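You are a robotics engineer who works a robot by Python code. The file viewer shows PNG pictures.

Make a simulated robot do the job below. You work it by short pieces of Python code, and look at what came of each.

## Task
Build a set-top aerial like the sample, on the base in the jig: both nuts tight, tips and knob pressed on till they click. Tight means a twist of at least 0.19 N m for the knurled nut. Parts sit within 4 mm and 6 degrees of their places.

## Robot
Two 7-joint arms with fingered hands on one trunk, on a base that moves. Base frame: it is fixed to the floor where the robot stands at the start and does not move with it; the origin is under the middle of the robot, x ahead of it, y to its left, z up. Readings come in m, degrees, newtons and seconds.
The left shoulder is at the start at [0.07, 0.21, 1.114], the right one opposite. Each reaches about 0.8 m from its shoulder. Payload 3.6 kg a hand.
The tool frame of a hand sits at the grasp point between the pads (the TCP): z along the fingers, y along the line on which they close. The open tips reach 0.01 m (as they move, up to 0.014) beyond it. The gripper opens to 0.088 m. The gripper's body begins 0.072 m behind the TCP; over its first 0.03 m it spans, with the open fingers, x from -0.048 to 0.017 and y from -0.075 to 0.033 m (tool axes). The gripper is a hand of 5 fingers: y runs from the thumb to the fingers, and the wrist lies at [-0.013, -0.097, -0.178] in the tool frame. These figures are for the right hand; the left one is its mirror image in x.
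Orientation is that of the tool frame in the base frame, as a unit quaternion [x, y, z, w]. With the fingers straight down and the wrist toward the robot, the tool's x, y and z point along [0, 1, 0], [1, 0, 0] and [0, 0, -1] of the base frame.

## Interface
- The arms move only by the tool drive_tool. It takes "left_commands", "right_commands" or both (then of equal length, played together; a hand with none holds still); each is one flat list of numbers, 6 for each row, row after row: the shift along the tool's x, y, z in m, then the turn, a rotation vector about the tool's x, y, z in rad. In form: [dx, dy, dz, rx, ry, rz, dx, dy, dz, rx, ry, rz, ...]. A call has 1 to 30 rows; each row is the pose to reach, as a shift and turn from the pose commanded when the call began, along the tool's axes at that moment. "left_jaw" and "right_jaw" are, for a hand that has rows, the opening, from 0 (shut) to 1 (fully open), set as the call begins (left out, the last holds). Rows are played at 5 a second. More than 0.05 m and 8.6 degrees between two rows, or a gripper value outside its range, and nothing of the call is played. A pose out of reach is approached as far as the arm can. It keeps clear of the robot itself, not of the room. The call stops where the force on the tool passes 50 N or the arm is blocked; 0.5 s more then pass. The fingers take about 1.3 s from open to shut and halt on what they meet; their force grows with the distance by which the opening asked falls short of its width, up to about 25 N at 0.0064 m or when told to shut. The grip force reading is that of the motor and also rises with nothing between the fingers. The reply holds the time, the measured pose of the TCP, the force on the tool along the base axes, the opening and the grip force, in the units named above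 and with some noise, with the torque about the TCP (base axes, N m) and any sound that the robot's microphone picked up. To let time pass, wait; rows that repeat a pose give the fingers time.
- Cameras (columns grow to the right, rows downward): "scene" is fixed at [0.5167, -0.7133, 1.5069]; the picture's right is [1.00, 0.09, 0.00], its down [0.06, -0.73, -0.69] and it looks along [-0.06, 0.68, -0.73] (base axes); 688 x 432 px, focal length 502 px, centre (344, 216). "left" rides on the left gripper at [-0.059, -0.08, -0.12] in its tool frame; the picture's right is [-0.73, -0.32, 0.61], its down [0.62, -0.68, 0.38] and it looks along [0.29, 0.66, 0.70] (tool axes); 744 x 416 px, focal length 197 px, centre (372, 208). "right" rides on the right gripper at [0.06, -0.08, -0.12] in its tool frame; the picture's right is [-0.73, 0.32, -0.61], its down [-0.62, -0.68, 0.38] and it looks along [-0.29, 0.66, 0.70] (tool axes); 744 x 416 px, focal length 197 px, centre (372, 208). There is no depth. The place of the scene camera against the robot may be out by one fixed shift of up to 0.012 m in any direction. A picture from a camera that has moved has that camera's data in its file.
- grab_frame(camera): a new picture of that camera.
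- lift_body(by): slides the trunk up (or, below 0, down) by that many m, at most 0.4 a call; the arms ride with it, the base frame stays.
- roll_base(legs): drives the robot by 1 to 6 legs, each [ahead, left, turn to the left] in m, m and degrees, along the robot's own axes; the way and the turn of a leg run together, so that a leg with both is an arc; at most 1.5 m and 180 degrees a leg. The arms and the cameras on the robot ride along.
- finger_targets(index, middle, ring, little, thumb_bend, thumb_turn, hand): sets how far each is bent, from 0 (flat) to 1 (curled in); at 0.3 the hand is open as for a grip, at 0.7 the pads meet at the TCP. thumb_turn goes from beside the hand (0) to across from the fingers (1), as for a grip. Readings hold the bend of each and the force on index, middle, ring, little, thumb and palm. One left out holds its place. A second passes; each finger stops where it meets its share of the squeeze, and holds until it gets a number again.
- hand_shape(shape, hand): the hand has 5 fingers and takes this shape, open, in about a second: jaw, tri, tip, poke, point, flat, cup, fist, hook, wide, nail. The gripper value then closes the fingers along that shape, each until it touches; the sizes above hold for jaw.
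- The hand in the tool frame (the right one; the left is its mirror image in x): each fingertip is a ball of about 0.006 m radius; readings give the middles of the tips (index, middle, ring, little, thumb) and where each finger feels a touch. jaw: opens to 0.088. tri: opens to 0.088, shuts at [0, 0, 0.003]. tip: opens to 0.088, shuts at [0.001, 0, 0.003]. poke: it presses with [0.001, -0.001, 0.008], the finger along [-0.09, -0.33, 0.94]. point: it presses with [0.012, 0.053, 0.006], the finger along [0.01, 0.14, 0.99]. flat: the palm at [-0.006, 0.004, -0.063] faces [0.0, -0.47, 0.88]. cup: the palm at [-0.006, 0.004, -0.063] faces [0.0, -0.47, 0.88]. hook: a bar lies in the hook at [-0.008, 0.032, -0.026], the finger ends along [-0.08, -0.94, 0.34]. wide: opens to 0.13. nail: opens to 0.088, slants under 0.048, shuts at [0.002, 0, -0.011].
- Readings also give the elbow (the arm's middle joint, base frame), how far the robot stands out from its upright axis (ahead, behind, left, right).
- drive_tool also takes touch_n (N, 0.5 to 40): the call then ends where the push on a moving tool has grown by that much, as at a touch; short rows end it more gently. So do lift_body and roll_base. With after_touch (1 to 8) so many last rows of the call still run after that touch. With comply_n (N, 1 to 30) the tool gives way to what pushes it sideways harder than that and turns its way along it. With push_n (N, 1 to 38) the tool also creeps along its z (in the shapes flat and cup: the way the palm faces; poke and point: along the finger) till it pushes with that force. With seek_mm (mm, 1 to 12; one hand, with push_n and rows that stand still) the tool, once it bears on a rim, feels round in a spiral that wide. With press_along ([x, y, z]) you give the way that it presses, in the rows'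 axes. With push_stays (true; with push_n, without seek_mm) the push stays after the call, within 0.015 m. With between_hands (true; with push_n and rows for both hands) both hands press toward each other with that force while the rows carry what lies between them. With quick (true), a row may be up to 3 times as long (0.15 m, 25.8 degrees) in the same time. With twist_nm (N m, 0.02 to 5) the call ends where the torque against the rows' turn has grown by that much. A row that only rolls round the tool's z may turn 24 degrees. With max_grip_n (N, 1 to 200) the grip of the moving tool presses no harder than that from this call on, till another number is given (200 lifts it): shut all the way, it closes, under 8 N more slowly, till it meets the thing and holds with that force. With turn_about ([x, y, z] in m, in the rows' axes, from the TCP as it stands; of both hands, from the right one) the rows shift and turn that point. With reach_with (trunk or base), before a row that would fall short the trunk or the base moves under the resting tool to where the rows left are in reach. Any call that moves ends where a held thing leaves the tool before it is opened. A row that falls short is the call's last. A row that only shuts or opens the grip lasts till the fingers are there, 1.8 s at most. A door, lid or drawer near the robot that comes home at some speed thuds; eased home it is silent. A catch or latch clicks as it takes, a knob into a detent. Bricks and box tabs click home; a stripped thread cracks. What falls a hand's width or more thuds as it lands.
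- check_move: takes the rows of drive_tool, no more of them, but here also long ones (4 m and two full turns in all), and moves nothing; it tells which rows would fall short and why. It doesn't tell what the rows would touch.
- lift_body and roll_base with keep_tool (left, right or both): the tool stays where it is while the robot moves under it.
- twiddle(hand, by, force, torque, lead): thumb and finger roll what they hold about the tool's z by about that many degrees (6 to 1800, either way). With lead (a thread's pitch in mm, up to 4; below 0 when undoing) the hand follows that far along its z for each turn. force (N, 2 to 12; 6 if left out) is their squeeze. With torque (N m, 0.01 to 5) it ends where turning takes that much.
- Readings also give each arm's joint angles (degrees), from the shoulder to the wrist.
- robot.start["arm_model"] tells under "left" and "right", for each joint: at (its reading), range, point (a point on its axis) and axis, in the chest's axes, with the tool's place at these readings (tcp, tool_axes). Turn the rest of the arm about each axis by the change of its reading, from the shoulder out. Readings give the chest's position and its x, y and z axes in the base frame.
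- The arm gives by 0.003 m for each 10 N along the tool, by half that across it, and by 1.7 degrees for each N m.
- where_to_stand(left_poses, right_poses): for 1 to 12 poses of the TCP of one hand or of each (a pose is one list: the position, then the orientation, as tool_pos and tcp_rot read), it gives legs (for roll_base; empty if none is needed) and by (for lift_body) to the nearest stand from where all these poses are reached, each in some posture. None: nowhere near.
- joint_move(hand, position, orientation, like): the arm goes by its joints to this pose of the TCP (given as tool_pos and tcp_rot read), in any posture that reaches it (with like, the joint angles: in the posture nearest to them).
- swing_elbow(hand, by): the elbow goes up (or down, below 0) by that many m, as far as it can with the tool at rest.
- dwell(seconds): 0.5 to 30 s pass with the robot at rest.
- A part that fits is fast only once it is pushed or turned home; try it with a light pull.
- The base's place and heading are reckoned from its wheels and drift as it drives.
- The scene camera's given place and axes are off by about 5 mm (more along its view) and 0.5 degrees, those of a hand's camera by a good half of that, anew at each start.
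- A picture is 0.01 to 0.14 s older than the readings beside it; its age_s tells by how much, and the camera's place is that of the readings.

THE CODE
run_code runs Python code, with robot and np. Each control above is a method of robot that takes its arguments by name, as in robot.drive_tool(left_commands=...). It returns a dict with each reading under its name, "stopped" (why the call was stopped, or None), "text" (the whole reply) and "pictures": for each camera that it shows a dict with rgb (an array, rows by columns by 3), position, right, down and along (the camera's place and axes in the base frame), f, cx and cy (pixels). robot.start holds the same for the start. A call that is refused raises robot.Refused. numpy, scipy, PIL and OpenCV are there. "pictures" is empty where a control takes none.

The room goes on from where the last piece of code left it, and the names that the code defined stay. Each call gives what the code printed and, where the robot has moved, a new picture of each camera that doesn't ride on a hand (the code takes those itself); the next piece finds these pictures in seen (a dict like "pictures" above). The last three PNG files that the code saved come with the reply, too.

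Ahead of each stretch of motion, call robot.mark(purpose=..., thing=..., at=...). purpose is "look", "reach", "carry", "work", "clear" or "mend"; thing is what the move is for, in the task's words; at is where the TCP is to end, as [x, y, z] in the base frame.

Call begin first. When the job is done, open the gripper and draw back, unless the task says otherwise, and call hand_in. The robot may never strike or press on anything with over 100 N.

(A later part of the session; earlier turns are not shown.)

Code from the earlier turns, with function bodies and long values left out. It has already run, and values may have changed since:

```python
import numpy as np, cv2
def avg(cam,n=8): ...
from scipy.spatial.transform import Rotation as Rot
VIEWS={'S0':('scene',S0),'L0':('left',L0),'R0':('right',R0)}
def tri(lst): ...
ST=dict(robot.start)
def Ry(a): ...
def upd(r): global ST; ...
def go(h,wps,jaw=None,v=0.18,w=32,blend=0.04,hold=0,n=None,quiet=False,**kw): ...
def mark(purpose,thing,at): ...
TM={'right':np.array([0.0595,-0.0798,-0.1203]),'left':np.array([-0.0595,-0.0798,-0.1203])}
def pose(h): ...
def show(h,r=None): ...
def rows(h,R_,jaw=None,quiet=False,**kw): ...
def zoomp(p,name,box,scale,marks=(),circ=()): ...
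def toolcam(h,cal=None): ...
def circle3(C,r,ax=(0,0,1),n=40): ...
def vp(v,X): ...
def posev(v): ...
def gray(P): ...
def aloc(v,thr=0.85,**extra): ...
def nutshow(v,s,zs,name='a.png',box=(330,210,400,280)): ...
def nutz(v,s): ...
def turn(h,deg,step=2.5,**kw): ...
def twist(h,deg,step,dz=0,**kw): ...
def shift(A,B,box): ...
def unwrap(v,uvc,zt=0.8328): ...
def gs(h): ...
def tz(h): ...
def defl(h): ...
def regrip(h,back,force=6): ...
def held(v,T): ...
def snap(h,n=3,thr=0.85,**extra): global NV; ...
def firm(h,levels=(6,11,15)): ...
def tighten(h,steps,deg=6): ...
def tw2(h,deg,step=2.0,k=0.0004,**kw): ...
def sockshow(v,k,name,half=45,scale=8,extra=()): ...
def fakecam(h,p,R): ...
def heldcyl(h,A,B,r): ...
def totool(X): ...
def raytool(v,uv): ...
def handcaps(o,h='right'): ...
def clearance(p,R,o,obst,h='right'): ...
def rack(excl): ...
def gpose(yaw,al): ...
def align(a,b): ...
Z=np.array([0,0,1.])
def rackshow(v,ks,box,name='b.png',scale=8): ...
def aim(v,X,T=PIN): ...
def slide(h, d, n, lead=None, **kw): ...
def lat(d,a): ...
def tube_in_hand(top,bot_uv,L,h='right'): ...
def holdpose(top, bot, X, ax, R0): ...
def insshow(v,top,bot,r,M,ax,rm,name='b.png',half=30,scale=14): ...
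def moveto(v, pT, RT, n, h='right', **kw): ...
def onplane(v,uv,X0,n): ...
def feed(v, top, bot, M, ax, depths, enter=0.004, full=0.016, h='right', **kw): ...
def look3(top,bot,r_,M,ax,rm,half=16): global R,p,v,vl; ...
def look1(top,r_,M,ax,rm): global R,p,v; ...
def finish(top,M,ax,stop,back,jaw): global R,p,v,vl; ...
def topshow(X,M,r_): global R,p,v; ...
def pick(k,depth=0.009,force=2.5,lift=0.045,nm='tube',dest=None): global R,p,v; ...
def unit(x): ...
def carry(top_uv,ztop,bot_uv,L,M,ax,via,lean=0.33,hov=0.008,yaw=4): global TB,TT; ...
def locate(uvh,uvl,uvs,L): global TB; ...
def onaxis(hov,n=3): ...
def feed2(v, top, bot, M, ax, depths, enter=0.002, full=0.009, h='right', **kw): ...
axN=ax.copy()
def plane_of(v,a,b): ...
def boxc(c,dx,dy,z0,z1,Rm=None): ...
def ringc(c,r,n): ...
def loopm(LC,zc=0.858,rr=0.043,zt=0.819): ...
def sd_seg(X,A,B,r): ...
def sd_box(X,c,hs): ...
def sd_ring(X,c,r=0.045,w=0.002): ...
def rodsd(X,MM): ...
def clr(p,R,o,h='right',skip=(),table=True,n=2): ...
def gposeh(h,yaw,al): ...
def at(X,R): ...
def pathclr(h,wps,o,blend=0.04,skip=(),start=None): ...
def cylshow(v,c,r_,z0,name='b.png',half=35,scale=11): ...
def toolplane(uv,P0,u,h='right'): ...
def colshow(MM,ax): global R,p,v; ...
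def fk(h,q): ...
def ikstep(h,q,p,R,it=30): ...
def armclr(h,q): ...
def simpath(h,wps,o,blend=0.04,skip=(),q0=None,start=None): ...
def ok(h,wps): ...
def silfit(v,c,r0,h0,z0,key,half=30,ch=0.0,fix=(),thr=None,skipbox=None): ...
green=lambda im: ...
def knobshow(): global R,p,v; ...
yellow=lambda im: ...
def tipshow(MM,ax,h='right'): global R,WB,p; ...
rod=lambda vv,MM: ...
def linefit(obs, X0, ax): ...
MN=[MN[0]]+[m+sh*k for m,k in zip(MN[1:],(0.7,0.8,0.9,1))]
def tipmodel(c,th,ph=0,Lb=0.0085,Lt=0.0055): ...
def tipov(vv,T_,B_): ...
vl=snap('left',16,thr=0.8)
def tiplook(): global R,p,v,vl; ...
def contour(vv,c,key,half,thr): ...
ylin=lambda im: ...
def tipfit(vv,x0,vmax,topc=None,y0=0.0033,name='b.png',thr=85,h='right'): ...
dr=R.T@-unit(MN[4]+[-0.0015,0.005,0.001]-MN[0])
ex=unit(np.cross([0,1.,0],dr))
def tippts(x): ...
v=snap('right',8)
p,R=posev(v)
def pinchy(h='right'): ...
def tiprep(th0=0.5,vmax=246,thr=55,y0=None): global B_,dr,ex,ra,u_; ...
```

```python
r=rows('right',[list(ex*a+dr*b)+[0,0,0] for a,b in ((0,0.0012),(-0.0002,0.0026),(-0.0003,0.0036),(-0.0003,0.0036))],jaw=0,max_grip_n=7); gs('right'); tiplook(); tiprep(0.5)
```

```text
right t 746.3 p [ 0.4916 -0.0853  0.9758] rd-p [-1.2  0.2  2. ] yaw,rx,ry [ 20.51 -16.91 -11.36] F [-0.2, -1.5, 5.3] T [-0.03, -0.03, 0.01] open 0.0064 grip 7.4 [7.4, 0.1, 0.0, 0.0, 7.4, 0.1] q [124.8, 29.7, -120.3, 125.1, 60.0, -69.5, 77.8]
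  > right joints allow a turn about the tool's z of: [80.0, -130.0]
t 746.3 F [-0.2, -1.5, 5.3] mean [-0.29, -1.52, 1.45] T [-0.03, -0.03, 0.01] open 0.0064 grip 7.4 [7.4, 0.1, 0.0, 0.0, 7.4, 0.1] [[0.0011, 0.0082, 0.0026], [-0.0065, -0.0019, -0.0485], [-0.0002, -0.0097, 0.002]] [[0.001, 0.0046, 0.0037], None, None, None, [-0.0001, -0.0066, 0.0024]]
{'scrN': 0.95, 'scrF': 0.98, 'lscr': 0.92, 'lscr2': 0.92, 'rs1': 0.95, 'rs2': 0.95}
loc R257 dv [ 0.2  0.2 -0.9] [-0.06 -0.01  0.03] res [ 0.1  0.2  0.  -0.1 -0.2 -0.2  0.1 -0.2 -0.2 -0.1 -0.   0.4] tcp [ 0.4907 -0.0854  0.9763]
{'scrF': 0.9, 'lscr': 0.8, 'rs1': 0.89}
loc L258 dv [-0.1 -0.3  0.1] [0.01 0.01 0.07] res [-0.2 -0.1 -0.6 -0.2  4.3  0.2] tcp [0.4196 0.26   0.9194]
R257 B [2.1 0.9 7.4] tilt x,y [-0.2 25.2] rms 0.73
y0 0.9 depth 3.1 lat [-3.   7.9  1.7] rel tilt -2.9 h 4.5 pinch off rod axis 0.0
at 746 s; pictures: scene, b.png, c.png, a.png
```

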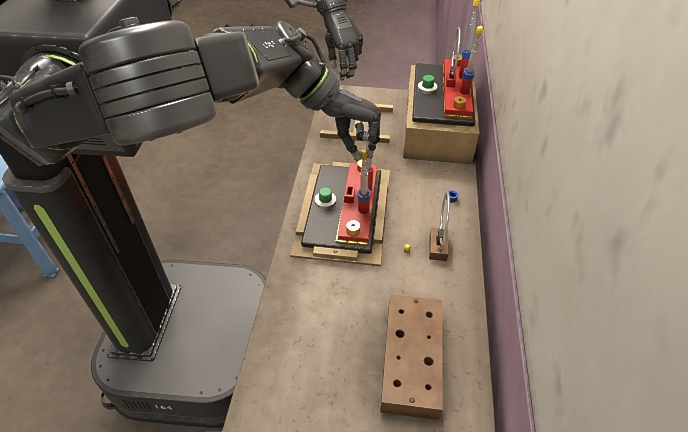

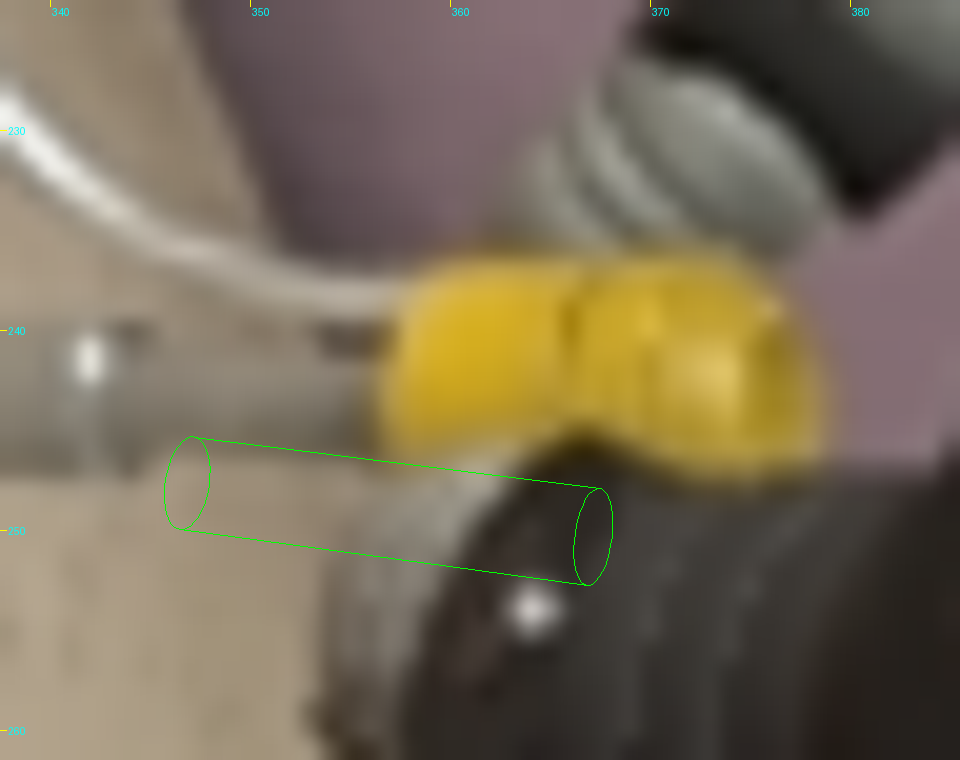

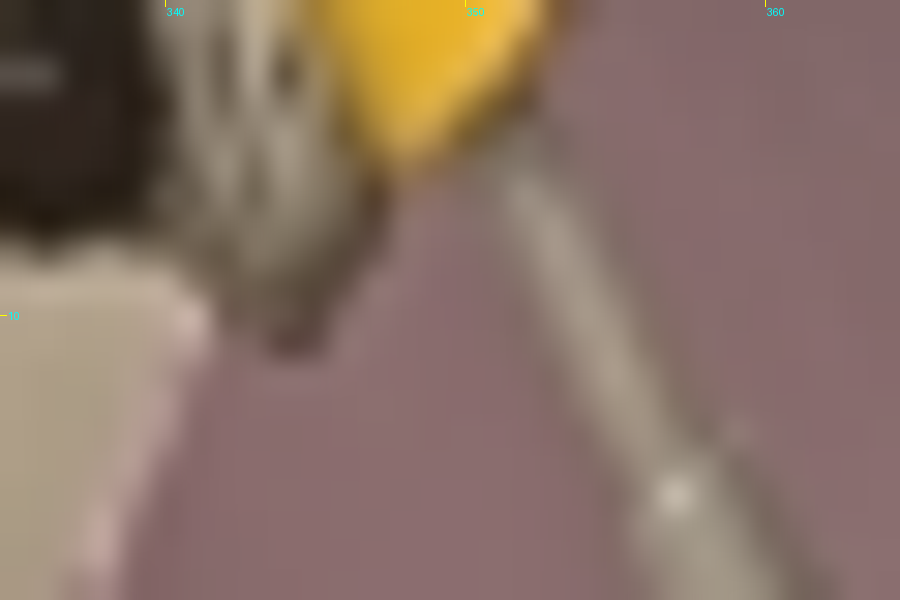

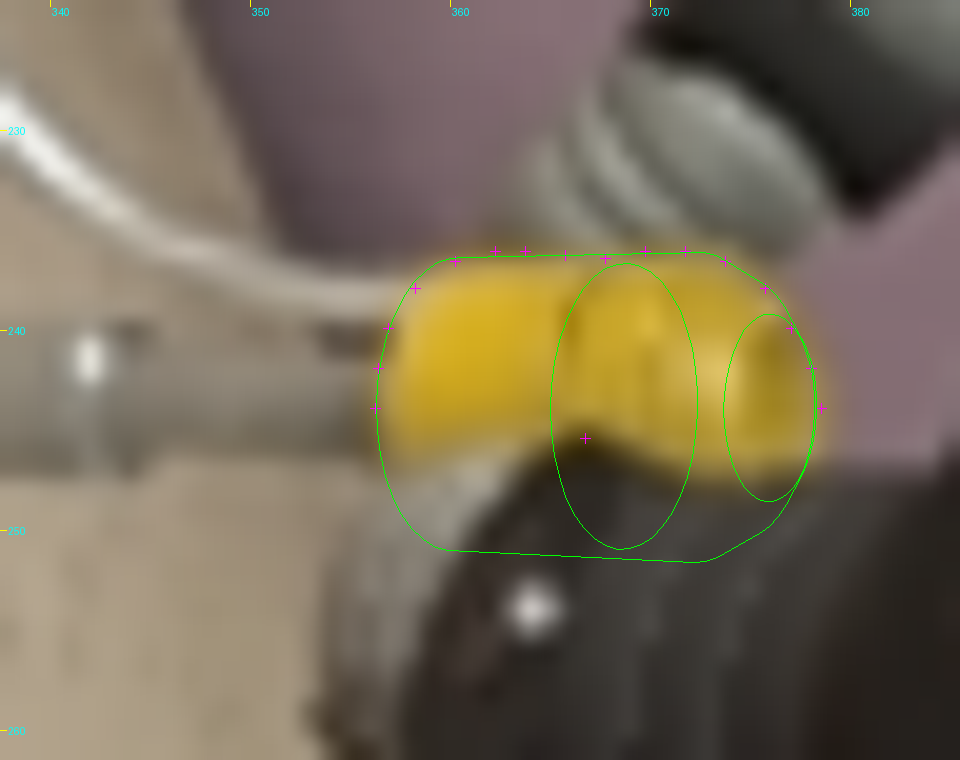

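```python
mark('mend','yellow tip',MN[4]+0.03*axN)
r=rows('right',[list(-dr*0.001)+[0,0,0],list(-dr*0.002)+[0,0,0],list(-dr*0.003)+[0,0,0]],jaw=0.018/0.088,quiet=True); print([l for l in r['text'].split('\n') if 'heard' in l])
p,R=pose('right'); RP=align(Z,axN)@gpose(20,3)
pT=MN[4]+[-0.001,0.003,0]+0.027*axN-RP@np.array([0,0.002,0.003])
r=go('right',[(p+0.016*axN,Rot.from_matrix(R).as_matrix()@Ry(6)),(pT,RP)],v=0.06,blend=0.006)
r=rows('right',[[0]*6]*2,jaw=0,max_grip_n=8); gs('right'); tiplook(); zoomp(VIEWS[v][1],'a.png',(310,205,400,280),11,[],rod(v,MN))
```

```text
[]
right t 749.6 p [ 0.4917 -0.097   1.0007] rd-p [ 0.9 -0.6  1.6] yaw,rx,ry [19.42  9.71 -1.62] F [0.7, -0.1, 0.5] T [0.03, 0.0, 0.01] open 0.0166 grip 0.1 [0.0, 0.0, 0.0, 0.0, 0.1, 0.0] q [122.2, 49.5, -115.6, 123.2, 73.2, -48.4, 66.7]
  > right joints allow a turn about the tool's z of: [120.0, -110.0]
right t 751.0 p [ 0.4926 -0.0974  0.9993] rd-p [0.6 0.2 3.3] yaw,rx,ry [19.39  9.72 -1.59] F [0.2, -0.7, -0.7] T [0.02, 0.0, 0.0] open 0.0 grip 8.3 [0.0, 0.1, 0.1, 0.0, 0.0, 0.0] q [122.1, 49.4, -115.6, 123.2, 73.0, -48.4, 66.9]
  > right joints allow a turn about the tool's z of: [120.0, -110.0]
t 751.0 F [0.2, -0.7, -0.7] mean [0.01, -0.13, -0.02] T [0.02, 0.0, 0.0] open 0.0 grip 8.3 [0.0, 0.1, 0.1, 0.0, 0.0, 0.0] [[0.0053, -0.001, 0.0016], [-0.0066, -0.0039, -0.0428], [-0.0011, -0.0061, 0.0031]] [[0.001, 0.0046, 0.0037], None, None, None, [-0.0001, -0.0066, 0.0024]]
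{'scrN': 0.95, 'scrF': 0.91, 'lscr2': 0.9, 'rs1': 0.97, 'rs2': 0.94}
loc R259 dv [ 0.9  0.1 -0.5] [-0.04  0.07  0.03] res [ 0.3  0.1 -0.  -0.1  0.2 -0.1 -0.2 -0.2 -0.   0.3] tcp [ 0.4927 -0.0983  1.0001]
{'scrF': 0.89, 'lscr': 0.84, 'rs1': 0.84}
loc L260 dv [-0.2 -0.2 -0.4] [ 0.08 -0.01  0.02] res [-0.1  0.2 -0.2  0.1  0.2 -0.4] tcp [0.4197 0.2598 0.9198]
at 755 s; pictures: scene, b.png, c.png, a.png
```

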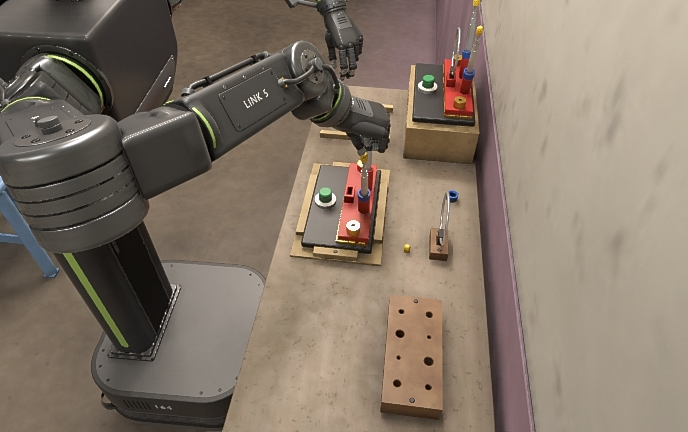

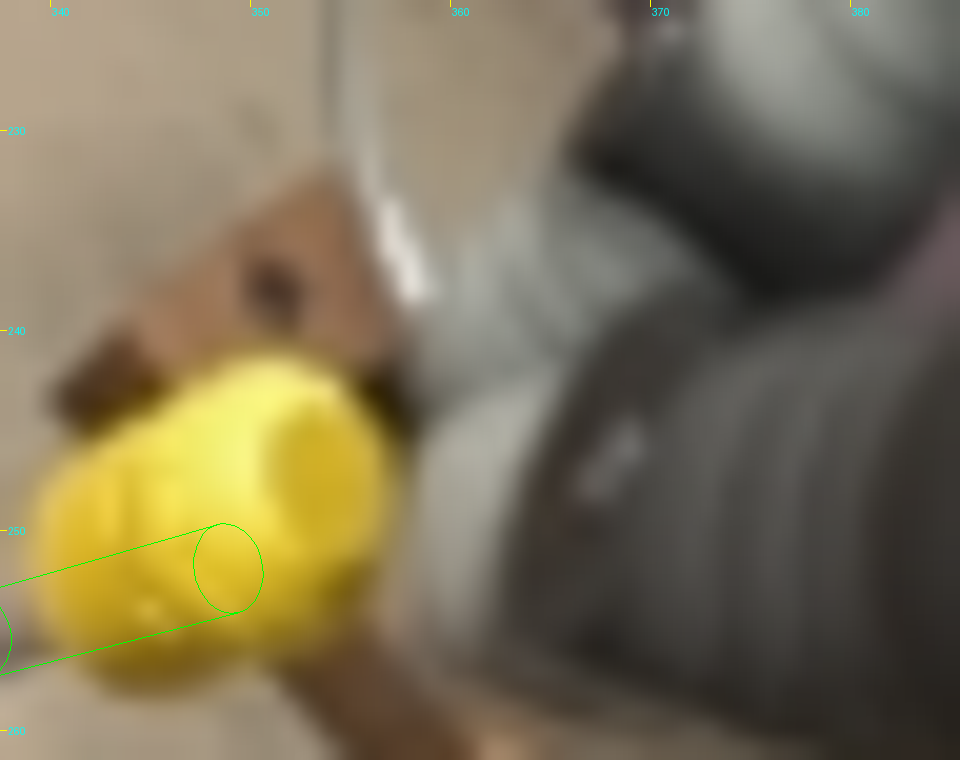

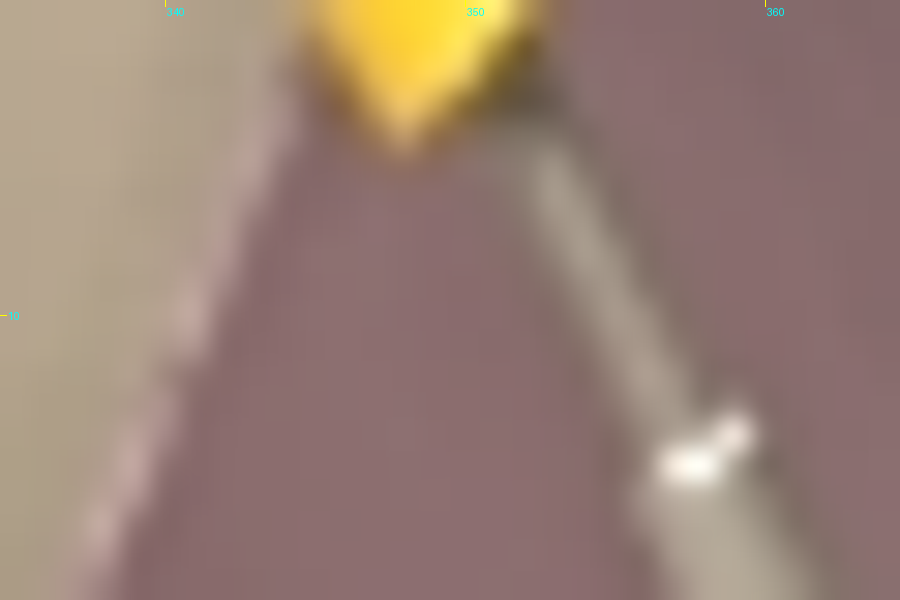

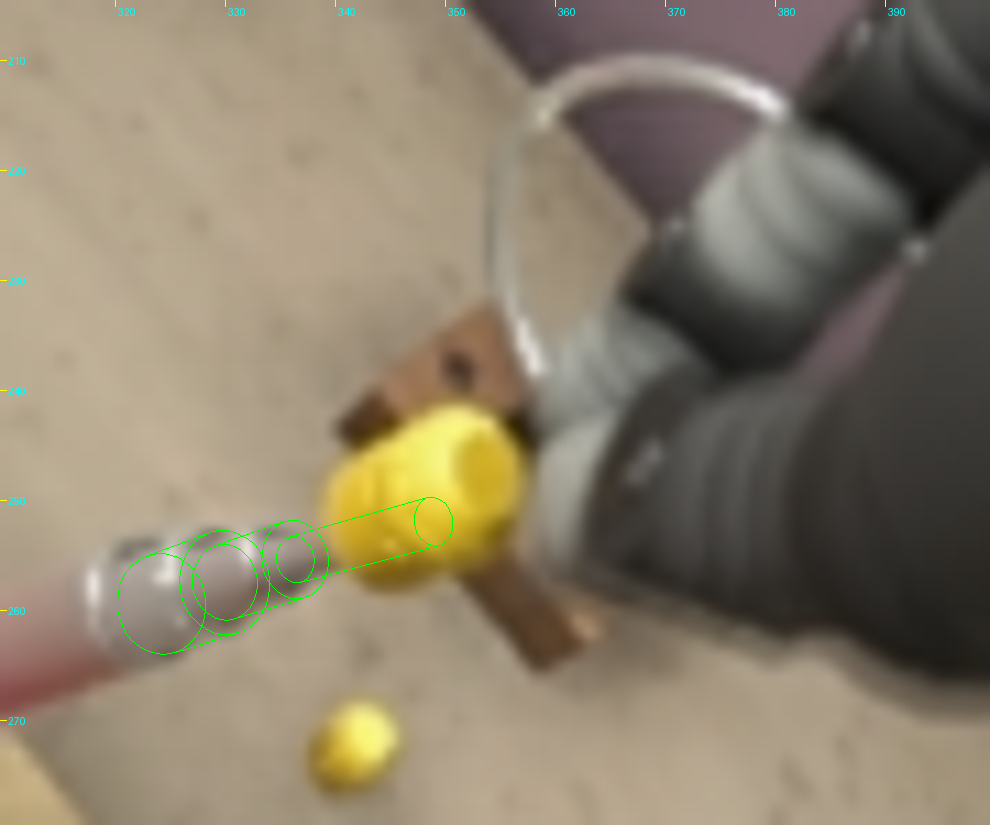

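```python
r=upd(robot.hand_shape(shape='poke',hand='right')); show('right',r); gs('right')
v=snap('right',12); p,R=posev(v); T_=np.array(ST['right_fingertips'])
VIEWS['_t']=('right',toolcam('right'))
zoomp(VIEWS[v][1],'b.png',(325,210,395,270),14,[vp('_t',T_[0]),vp('_t',T_[0]+[-0.0005,0.0022,0])],[])
VIEWS['S']=('scene',avg('scene',16)); P=dict(VIEWS['S'][1]); P['rgb']=(255*(P['rgb']/255.)**0.7).astype(np.uint8)
zoomp(P,'a.png',(348,135,380,177),20,[vp('S',p+R@T_[0]),vp('S',MN[4]+0.012*axN)],[])
```

```text
right t 758.8 p [ 0.4925 -0.0975  0.9993] rd-p [0.7 0.2 3.3] yaw,rx,ry [19.39  9.73 -1.6 ] F [0.9, 0.5, 0.8] T [-0.03, -0.03, 0.03] open 0.0 grip 0.1 [0.0, 0.1, 0.0, 0.0, 0.1, 0.0] q [122.1, 49.4, -115.6, 123.2, 73.0, -48.4, 66.9]
t 758.8 F [0.9, 0.5, 0.8] mean [0.01, -0.13, -0.02] T [-0.03, -0.03, 0.03] open 0.0 grip 0.1 [0.0, 0.1, 0.0, 0.0, 0.1, 0.0] [[0.0024, 0.0028, 0.0024], [-0.0082, -0.0032, -0.0356], [0.0108, 0.0018, -0.0326]] [[0.001, 0.0046, 0.0037], None, None, None, [-0.0001, -0.0066, 0.0024]]
{'scrN': 0.93, 'scrF': 0.91, 'lscr2': 0.9, 'rs1': 0.97, 'rs2': 0.94}
loc R261 dv [ 0.7  0.4 -0.3] [-0.05  0.06  0.  ] res [ 0.2  0.1  0.  -0.   0.1 -0.  -0.2 -0.2  0.   0.2] tcp [ 0.4926 -0.0985  0.9997]
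at 759 s; pictures: scene, b.png, a.png
```

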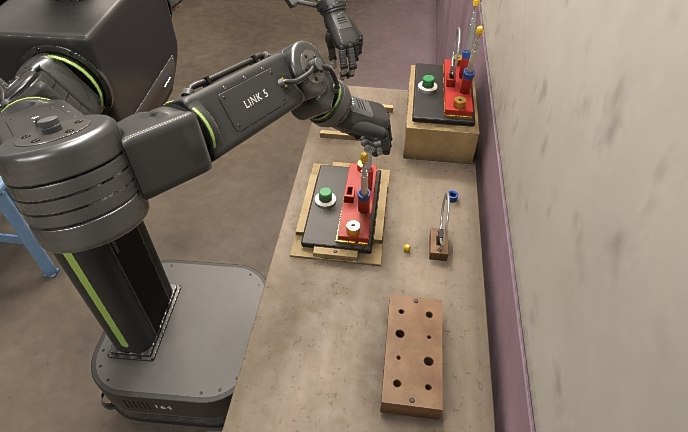

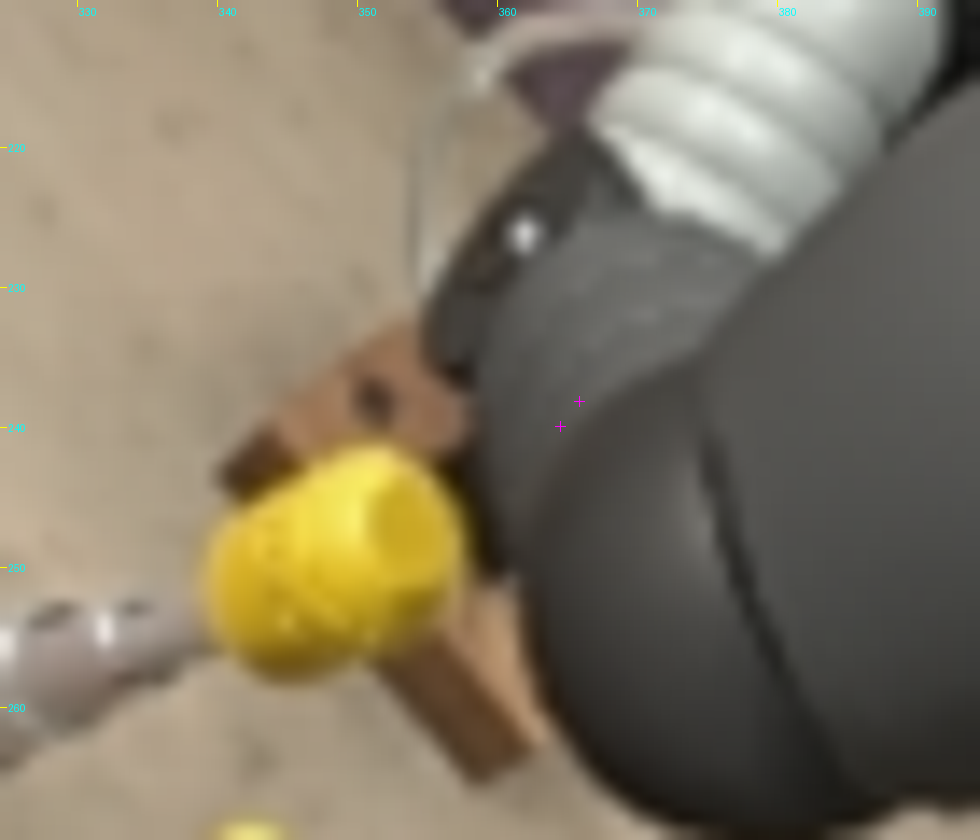

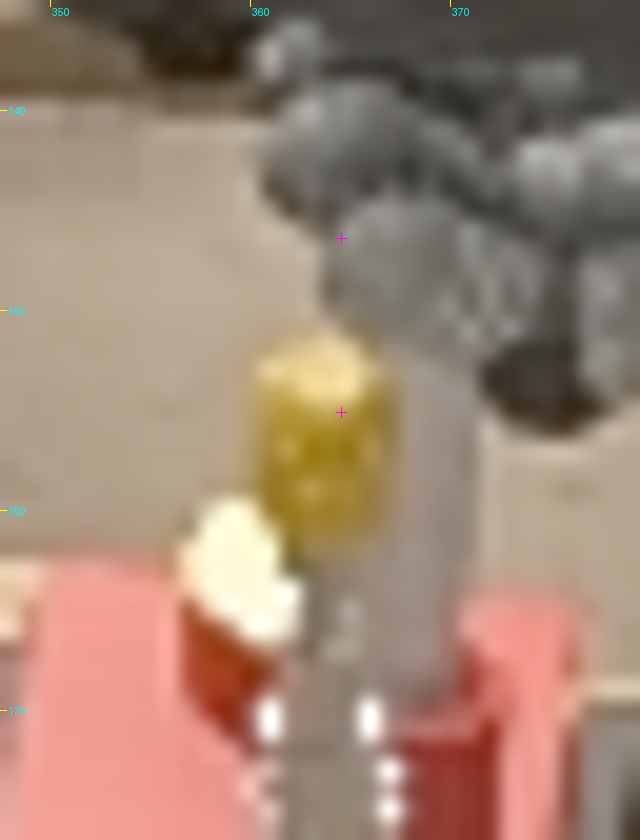

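```python
TT=tri([(v,(353.6,247.2)),('S',(363.8,152.8))]); print(TT,lat(TT-MN[4],axN),(TT-MN[4])@axN,vp(v,TT),vp('S',TT))
PK=np.array([0.0015,0.0045,0.0024]); ra=unit(TT-MN[0]); print(ra, aim(v,TT+0.006*ra,PK))
```

```text
[ 0.4925 -0.0927  0.9838] [-0.0026  0.0041  0.0009] 0.013217846445311224 [353.7572 246.7861] [363.6231 152.9502]
[-0.0208 -0.2008  0.9794] [ 0.0013 -0.004   0.0082]
at 759 s; pictures: none, as the robot has not moved
```

```python
mark('work','yellow tip',TT)
d=aim(v,TT+0.0045*ra,PK); dr=R.T@-ra; l_=lat(d,dr)
r=rows('right',[list(l_*a+(d-l_)*b)+[0,0,0] for a,b in ((0.5,0.1),(1,0.3),(1,0.55),(1,0.8),(1,1))],touch_n=2); gs('right')
def pokeshow():
    global v,vl,p,R
    v=snap('right',8); p,R=posev(v); T_=np.array(ST['right_fingertips'])
    zoomp(VIEWS[v][1],'b.png',(325,210,395,270),12,[],[])
    VIEWS['S']=('scene',avg('scene',12)); P=dict(VIEWS['S'][1]); P['rgb']=(255*(P['rgb']/255.)**0.7).astype(np.uint8)
    zoomp(P,'a.png',(348,138,380,180),18,[vp('S',p+R@PK),vp('S',TT)],[])
    vl=snap('left',8,thr=0.86); zoomp(VIEWS[vl][1],'c.png',(335,0,375,35),20,[],[]); print('ball-top',np.round(lat(p+R@PK-TT,ra)*1000,1),round((p+R@PK-TT)@ra*1000,1))
pokeshow()
```

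```text
right t 760.7 p [ 0.4878 -0.0966  0.9929] rd-p [1.1 0.1 0.6] yaw,rx,ry [19.36  9.71 -1.62] F [-0.2, -0.3, 0.1] T [-0.01, -0.01, 0.0] open 0.0 grip 0.1 [0.4, 0.0, 0.1, 0.0, 0.0, 0.0] q [121.1, 49.5, -115.7, 124.2, 70.9, -48.4, 68.6]
STOPPED stopped in row 5 (right hand): the force on the tool changed by as much as was asked; the commanded pose now lies on the row's line, as far along as the tool got
  > right joints allow a turn about the tool's z of: [120.0, -110.0]
  > stopped in row 5 (right hand): the force on the tool changed by as much as was asked; the commanded pose now lies on the row's line, as far along as the tool got
t 760.7 F [-0.2, -0.3, 0.1] mean [0.01, -0.13, -0.02] T [-0.01, -0.01, 0.0] open 0.0 grip 0.1 [0.4, 0.0, 0.1, 0.0, 0.0, 0.0] [[0.0017, -0.0003, 0.0037], [-0.0072, -0.0032, -0.039], [0.0048, -0.0032, -0.0343]] [[0.0032, 0.0041, 0.0087], None, None, None, None]
{'scrN': 0.94, 'scrF': 0.92, 'rs1': 0.96, 'rs2': 0.94}
loc R262 dv [ 0.1 -0.4  0.8] [0.   0.06 0.04] res [ 0.  -0.2  0.1  0.1 -0.1 -0.4 -0.1  0.4] tcp [ 0.4887 -0.0964  0.9928]
{'scrF': 0.89, 'rs1': 0.87}
loc L263 dv [-0.2 -0.1 -0.3] [ 0.07 -0.    0.02] res [-0.1  0.1  0.1 -0.3] tcp [0.4197 0.2598 0.9196]
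ball-top [0.1 1.  0.2] 7.1
at 761 s; pictures: scene, b.png, a.png, c.png
```

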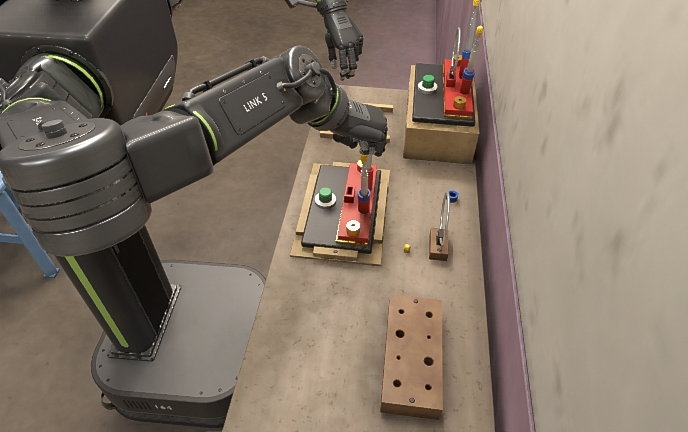

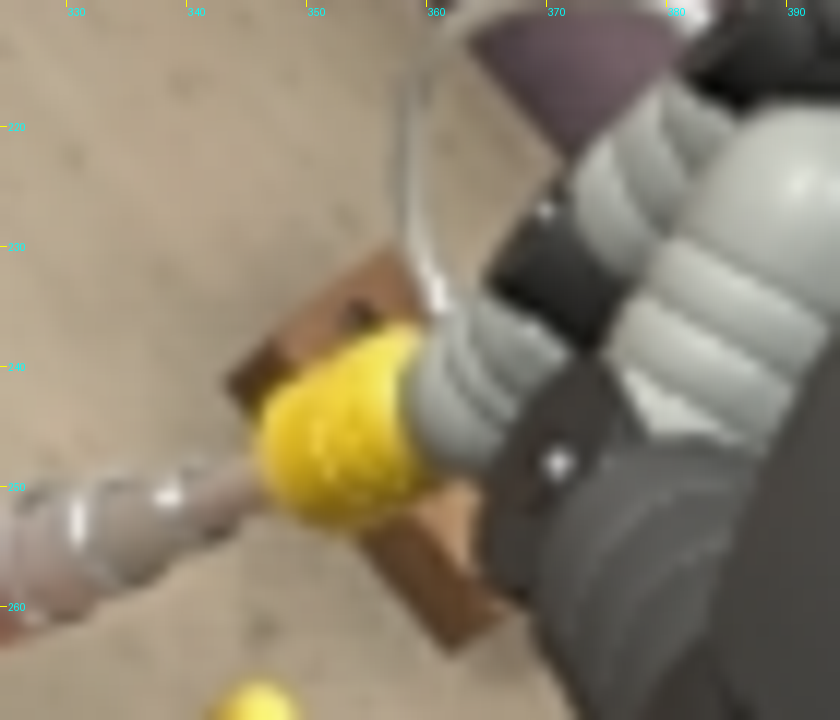

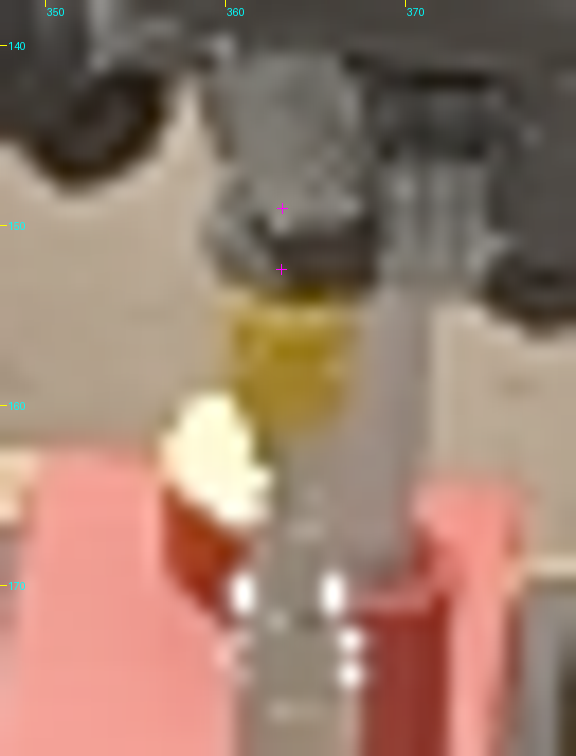

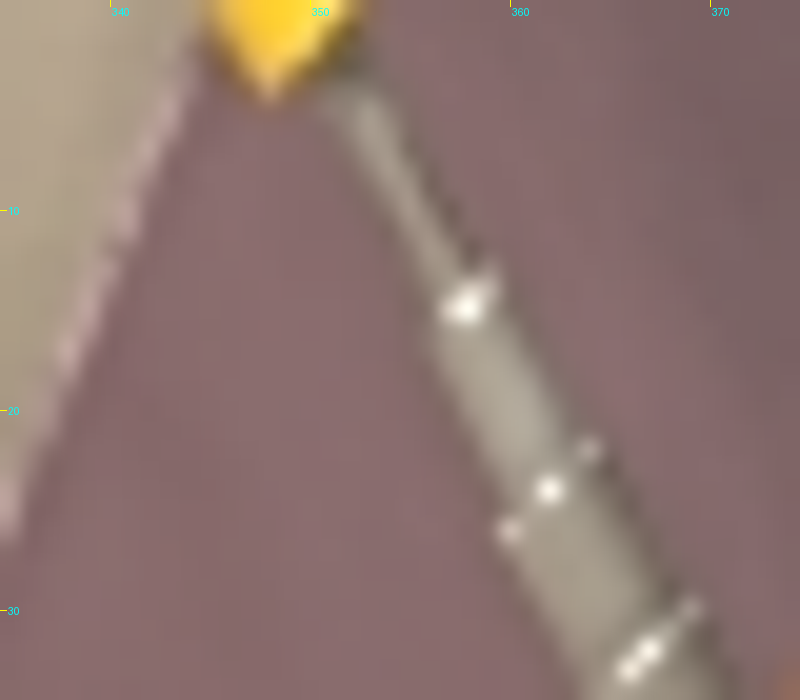

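```python
PK=np.array([0.0012,0.0017,0.0035]); print(vp('_t',PK),vp(v,TT),aim(v,TT+0.006*ra,PK))
zoomp(VIEWS[v][1],'b.png',(338,224,386,262),20,[vp('_t',PK),vp(v,TT)],[vp('_t',circle3(PK,0.006,PK-TM['right'])),vp(v,circle3(TT,0.0034,ra))])
```

```text
[364.8501 242.7908] [361.9853 242.6634] [-0.0006  0.0024  0.0001]
at 761 s; pictures: b.png
```

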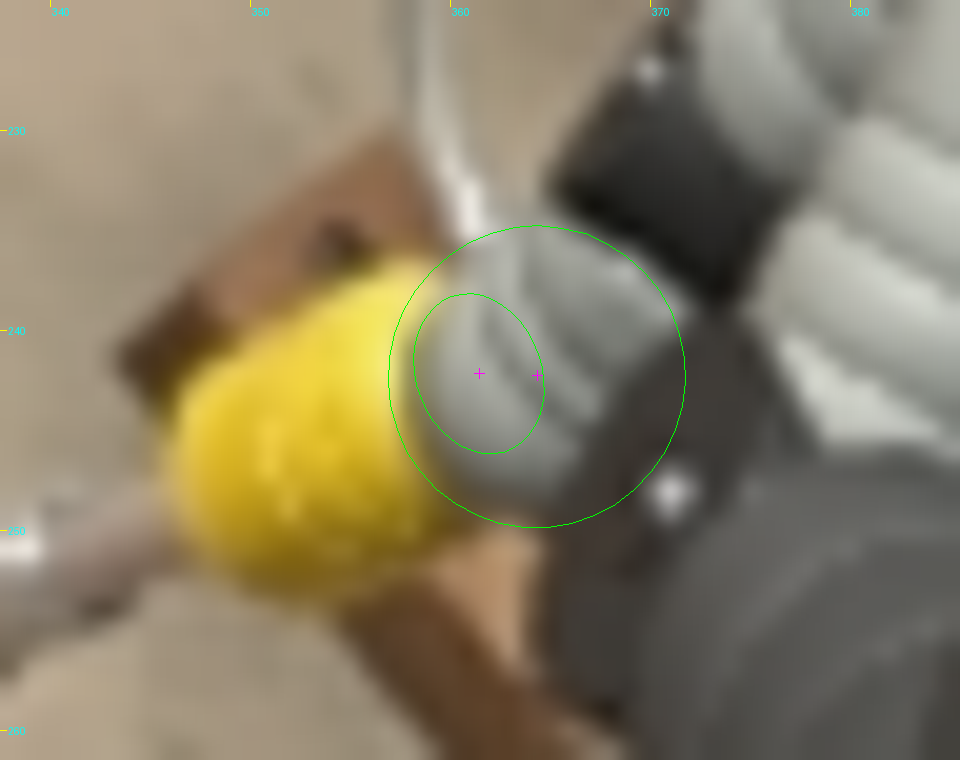

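```python
l_=np.array([-0.0002,0.0027,0]); 
r=rows('right',[list(l_*a+dr*b)+[0,0,0] for a,b in ((0.1,-0.0012),(0.8,-0.0014),(1,-0.0005),(1,0.0008),(1,0.0018))]); gs('right'); pokeshow()
```

```text
right t 762.0 p [ 0.4918 -0.0947  0.9911] rd-p [ 0.3 -0.5  2.1] yaw,rx,ry [19.45  9.71 -1.59] F [0.3, 0.0, 1.1] T [0.03, 0.02, 0.01] open 0.0 grip 0.1 [1.7, 0.1, 0.0, 0.0, 0.0, 0.1] q [120.7, 49.2, -115.7, 123.7, 70.7, -48.2, 68.6]
  > right joints allow a turn about the tool's z of: [120.0, -110.0]
t 762.0 F [0.3, 0.0, 1.1] mean [0.01, -0.13, -0.02] T [0.03, 0.02, 0.01] open 0.0 grip 0.1 [1.7, 0.1, 0.0, 0.0, 0.0, 0.1] [[0.0018, 0.001, 0.0036], [-0.0072, -0.0032, -0.039], [0.0048, -0.0032, -0.0343]] [[0.0014, 0.0008, 0.0079], None, None, None, None]
{'scrN': 0.94, 'scrF': 0.92, 'lscr2': 0.93, 'rs1': 0.96, 'rs2': 0.96}
loc R264 dv [ 0.4  0.3 -0.6] [-0.1   0.1   0.04] res [-0.  -0.1  0.   0.1  0.1  0.  -0.  -0.4  0.   0.6] tcp [ 0.4913 -0.0956  0.9916]
{'scrF': 0.89, 'rs1': 0.86}
loc L265 dv [-0.1 -0.2 -0.3] [0.08 0.01 0.03] res [-0.1  0.2  0.2 -0.3] tcp [0.4195 0.2598 0.9198]
ball-top [0.2 0.3 0.1] 4.7
at 762 s; pictures: scene, b.png, a.png, c.png
```

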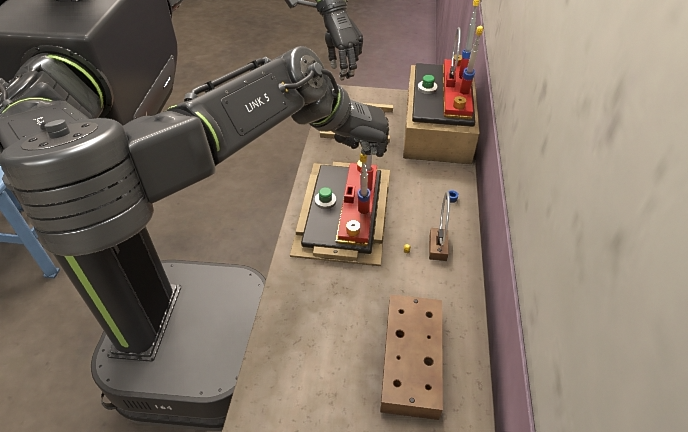

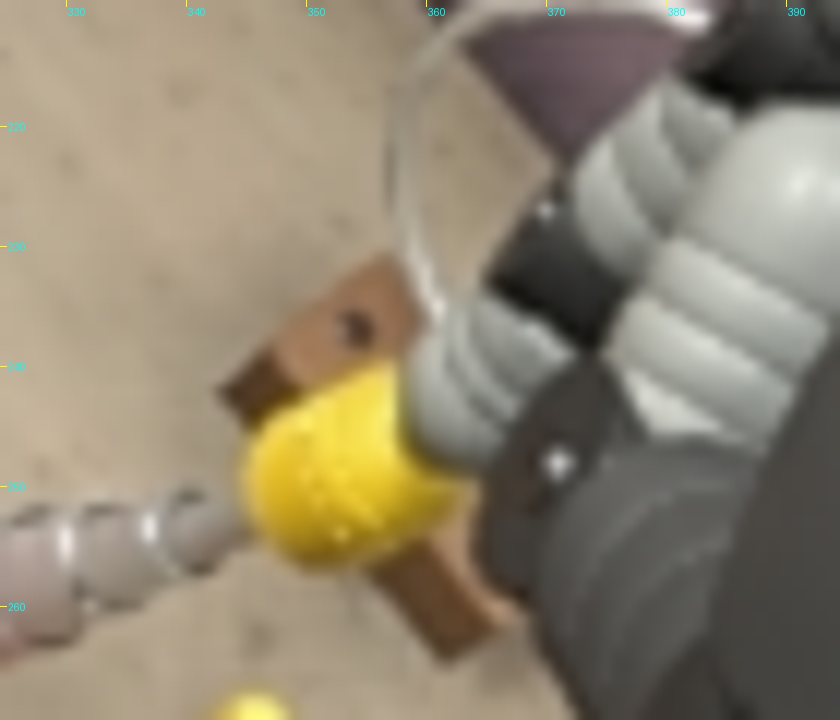

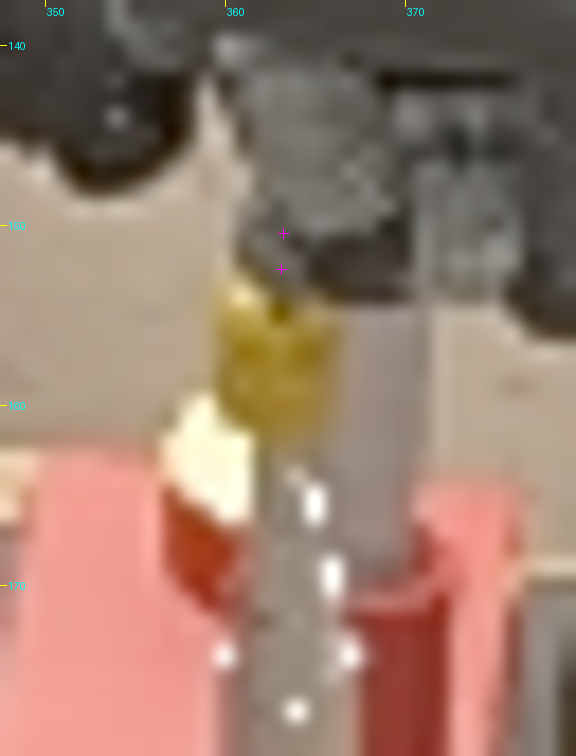

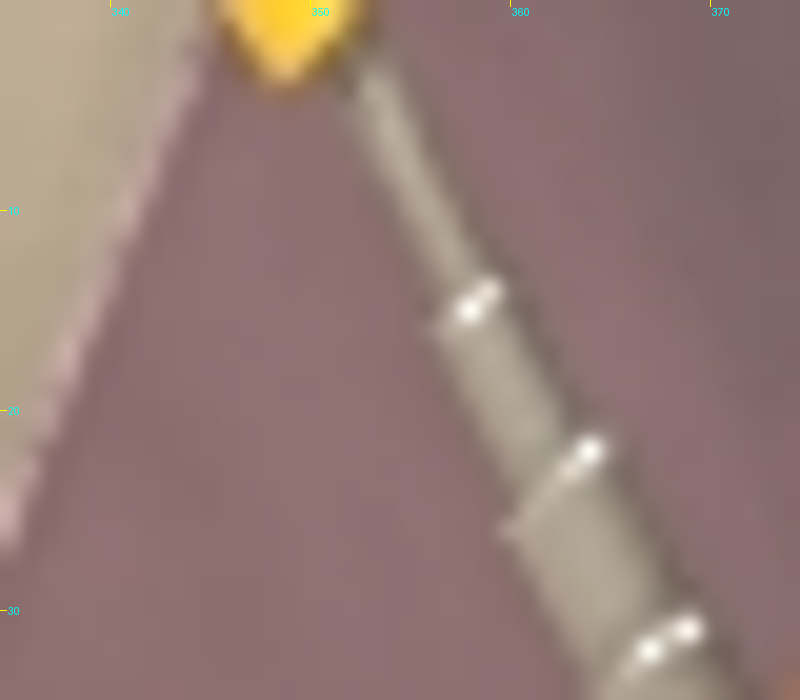

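```python
l_=np.array([0,-0.0007,0])
r=rows('right',[list(l_*min(1,b/0.003)+dr*b)+[0,0,0] for b in (0.001,0.0025,0.004,0.0055,0.007,0.007,0.007)],touch_n=14); gs('right'); pokeshow()
```

```text
right t 763.5 p [ 0.4917 -0.0951  0.9863] rd-p [0.5 1.3 1.4] yaw,rx,ry [19.37  9.64 -1.7 ] F [0.5, -1.4, 6.1] T [0.01, 0.01, 0.0] open 0.0 grip 0.1 [6.3, 0.0, 0.1, 0.1, 0.1, 0.0] q [119.9, 49.1, -115.8, 123.9, 69.4, -48.1, 69.4]
  > right joints allow a turn about the tool's z of: [120.0, -120.0]
t 763.5 F [0.5, -1.4, 6.1] mean [0.63, -0.81, 6.81] T [0.01, 0.01, 0.0] open 0.0 grip 0.1 [6.3, 0.0, 0.1, 0.1, 0.1, 0.0] [[0.0016, -0.0017, 0.0017], [-0.0072, -0.0032, -0.039], [0.0048, -0.0032, -0.0343]] [[0.0018, -0.0005, 0.0067], None, None, None, None]
{'scrN': 0.93, 'scrF': 0.94, 'lscr2': 0.93, 'rs1': 0.96, 'rs2': 0.95}
loc R266 dv [-0.7 -0.2 -0.4] [-0.04  0.01  0.09] res [-0.1 -0.1  0.  -0.   0.1 -0.  -0.1 -0.4 -0.1  0.5] tcp [ 0.4911 -0.0946  0.9863]
{'scrF': 0.89, 'rs1': 0.86}
loc L267 dv [-0.2 -0.2 -0.2] [ 0.06 -0.    0.02] res [-0.1  0.1  0.1 -0.2] tcp [0.4195 0.2597 0.9197]
ball-top [-0.2  0.2  0. ] -0.7
at 764 s; pictures: scene, b.png, a.png, c.png
```

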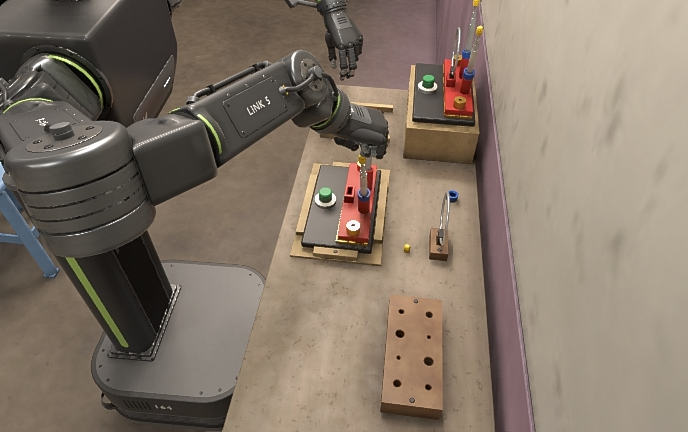

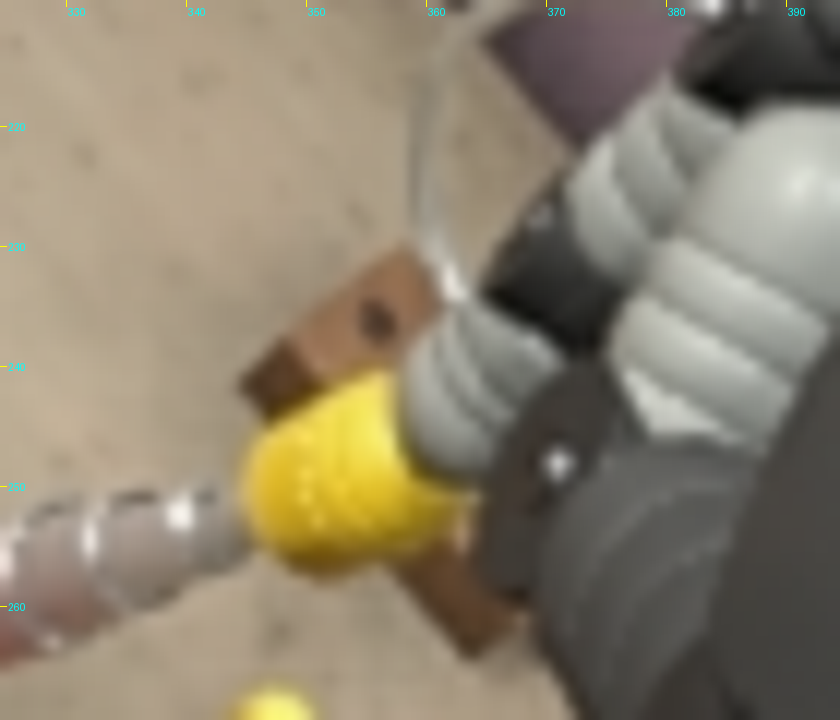

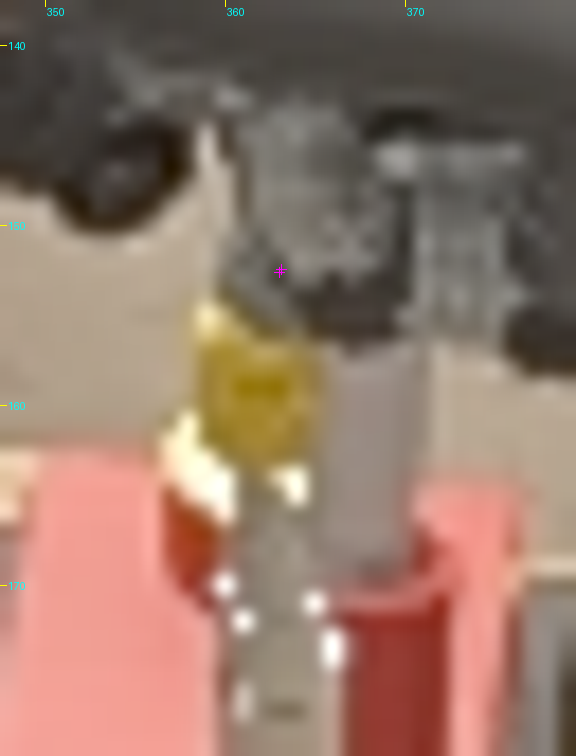

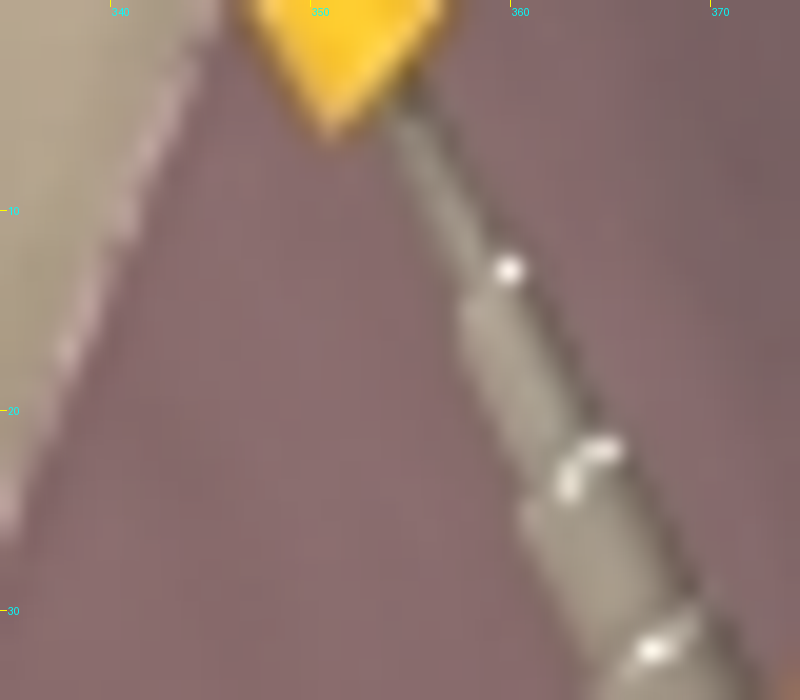

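```python
r=rows('right',[list(dr*b)+[0,0,0] for b in (0.001,0.002,0.003,0.003,0.003)],touch_n=10); gs('right'); pokeshow()
```

```text
right t 764.8 p [ 0.4906 -0.0945  0.984 ] rd-p [-0.1  0.1  0.7] yaw,rx,ry [19.46  9.7  -1.74] F [0.2, -1.8, 7.9] T [-0.01, 0.01, 0.01] open 0.0 grip 0.1 [8.2, 0.1, 0.0, 0.0, 0.1, 0.0] q [119.5, 49.1, -115.8, 123.9, 68.8, -47.9, 69.6]
  > right joints allow a turn about the tool's z of: [120.0, -120.0]
  > heard: snap
t 764.8 F [0.2, -1.8, 7.9] mean [0.72, -1.37, 7.75] T [-0.01, 0.01, 0.01] open 0.0 grip 0.1 [8.2, 0.1, 0.0, 0.0, 0.1, 0.0] [[0.0029, 0.0005, 0.003], [-0.0072, -0.0032, -0.039], [0.0048, -0.0032, -0.0343]] [[0.0023, 0.0, 0.0061], None, None, None, None]
{'scrN': 0.94, 'scrF': 0.92, 'lscr2': 0.91, 'rs1': 0.97, 'rs2': 0.95}
loc R268 dv [ 0.3 -0.3  0.1] [-0.04  0.09  0.08] res [-0.  -0.1  0.1 -0.1  0.2  0.1 -0.1 -0.4 -0.   0.4] tcp [ 0.491  -0.0947  0.9843]
{'scrF': 0.89, 'lscr': 0.87}
loc L269 dv [-0.3 -0.2 -0.3] [ 0.04 -0.04 -0.02] res [ 0.1  0.1 -0.2 -0.2] tcp [0.4194 0.2598 0.92  ]
ball-top [-0.3 -0.2 -0.1] -2.6
at 765 s; pictures: scene, b.png, a.png, c.png
```

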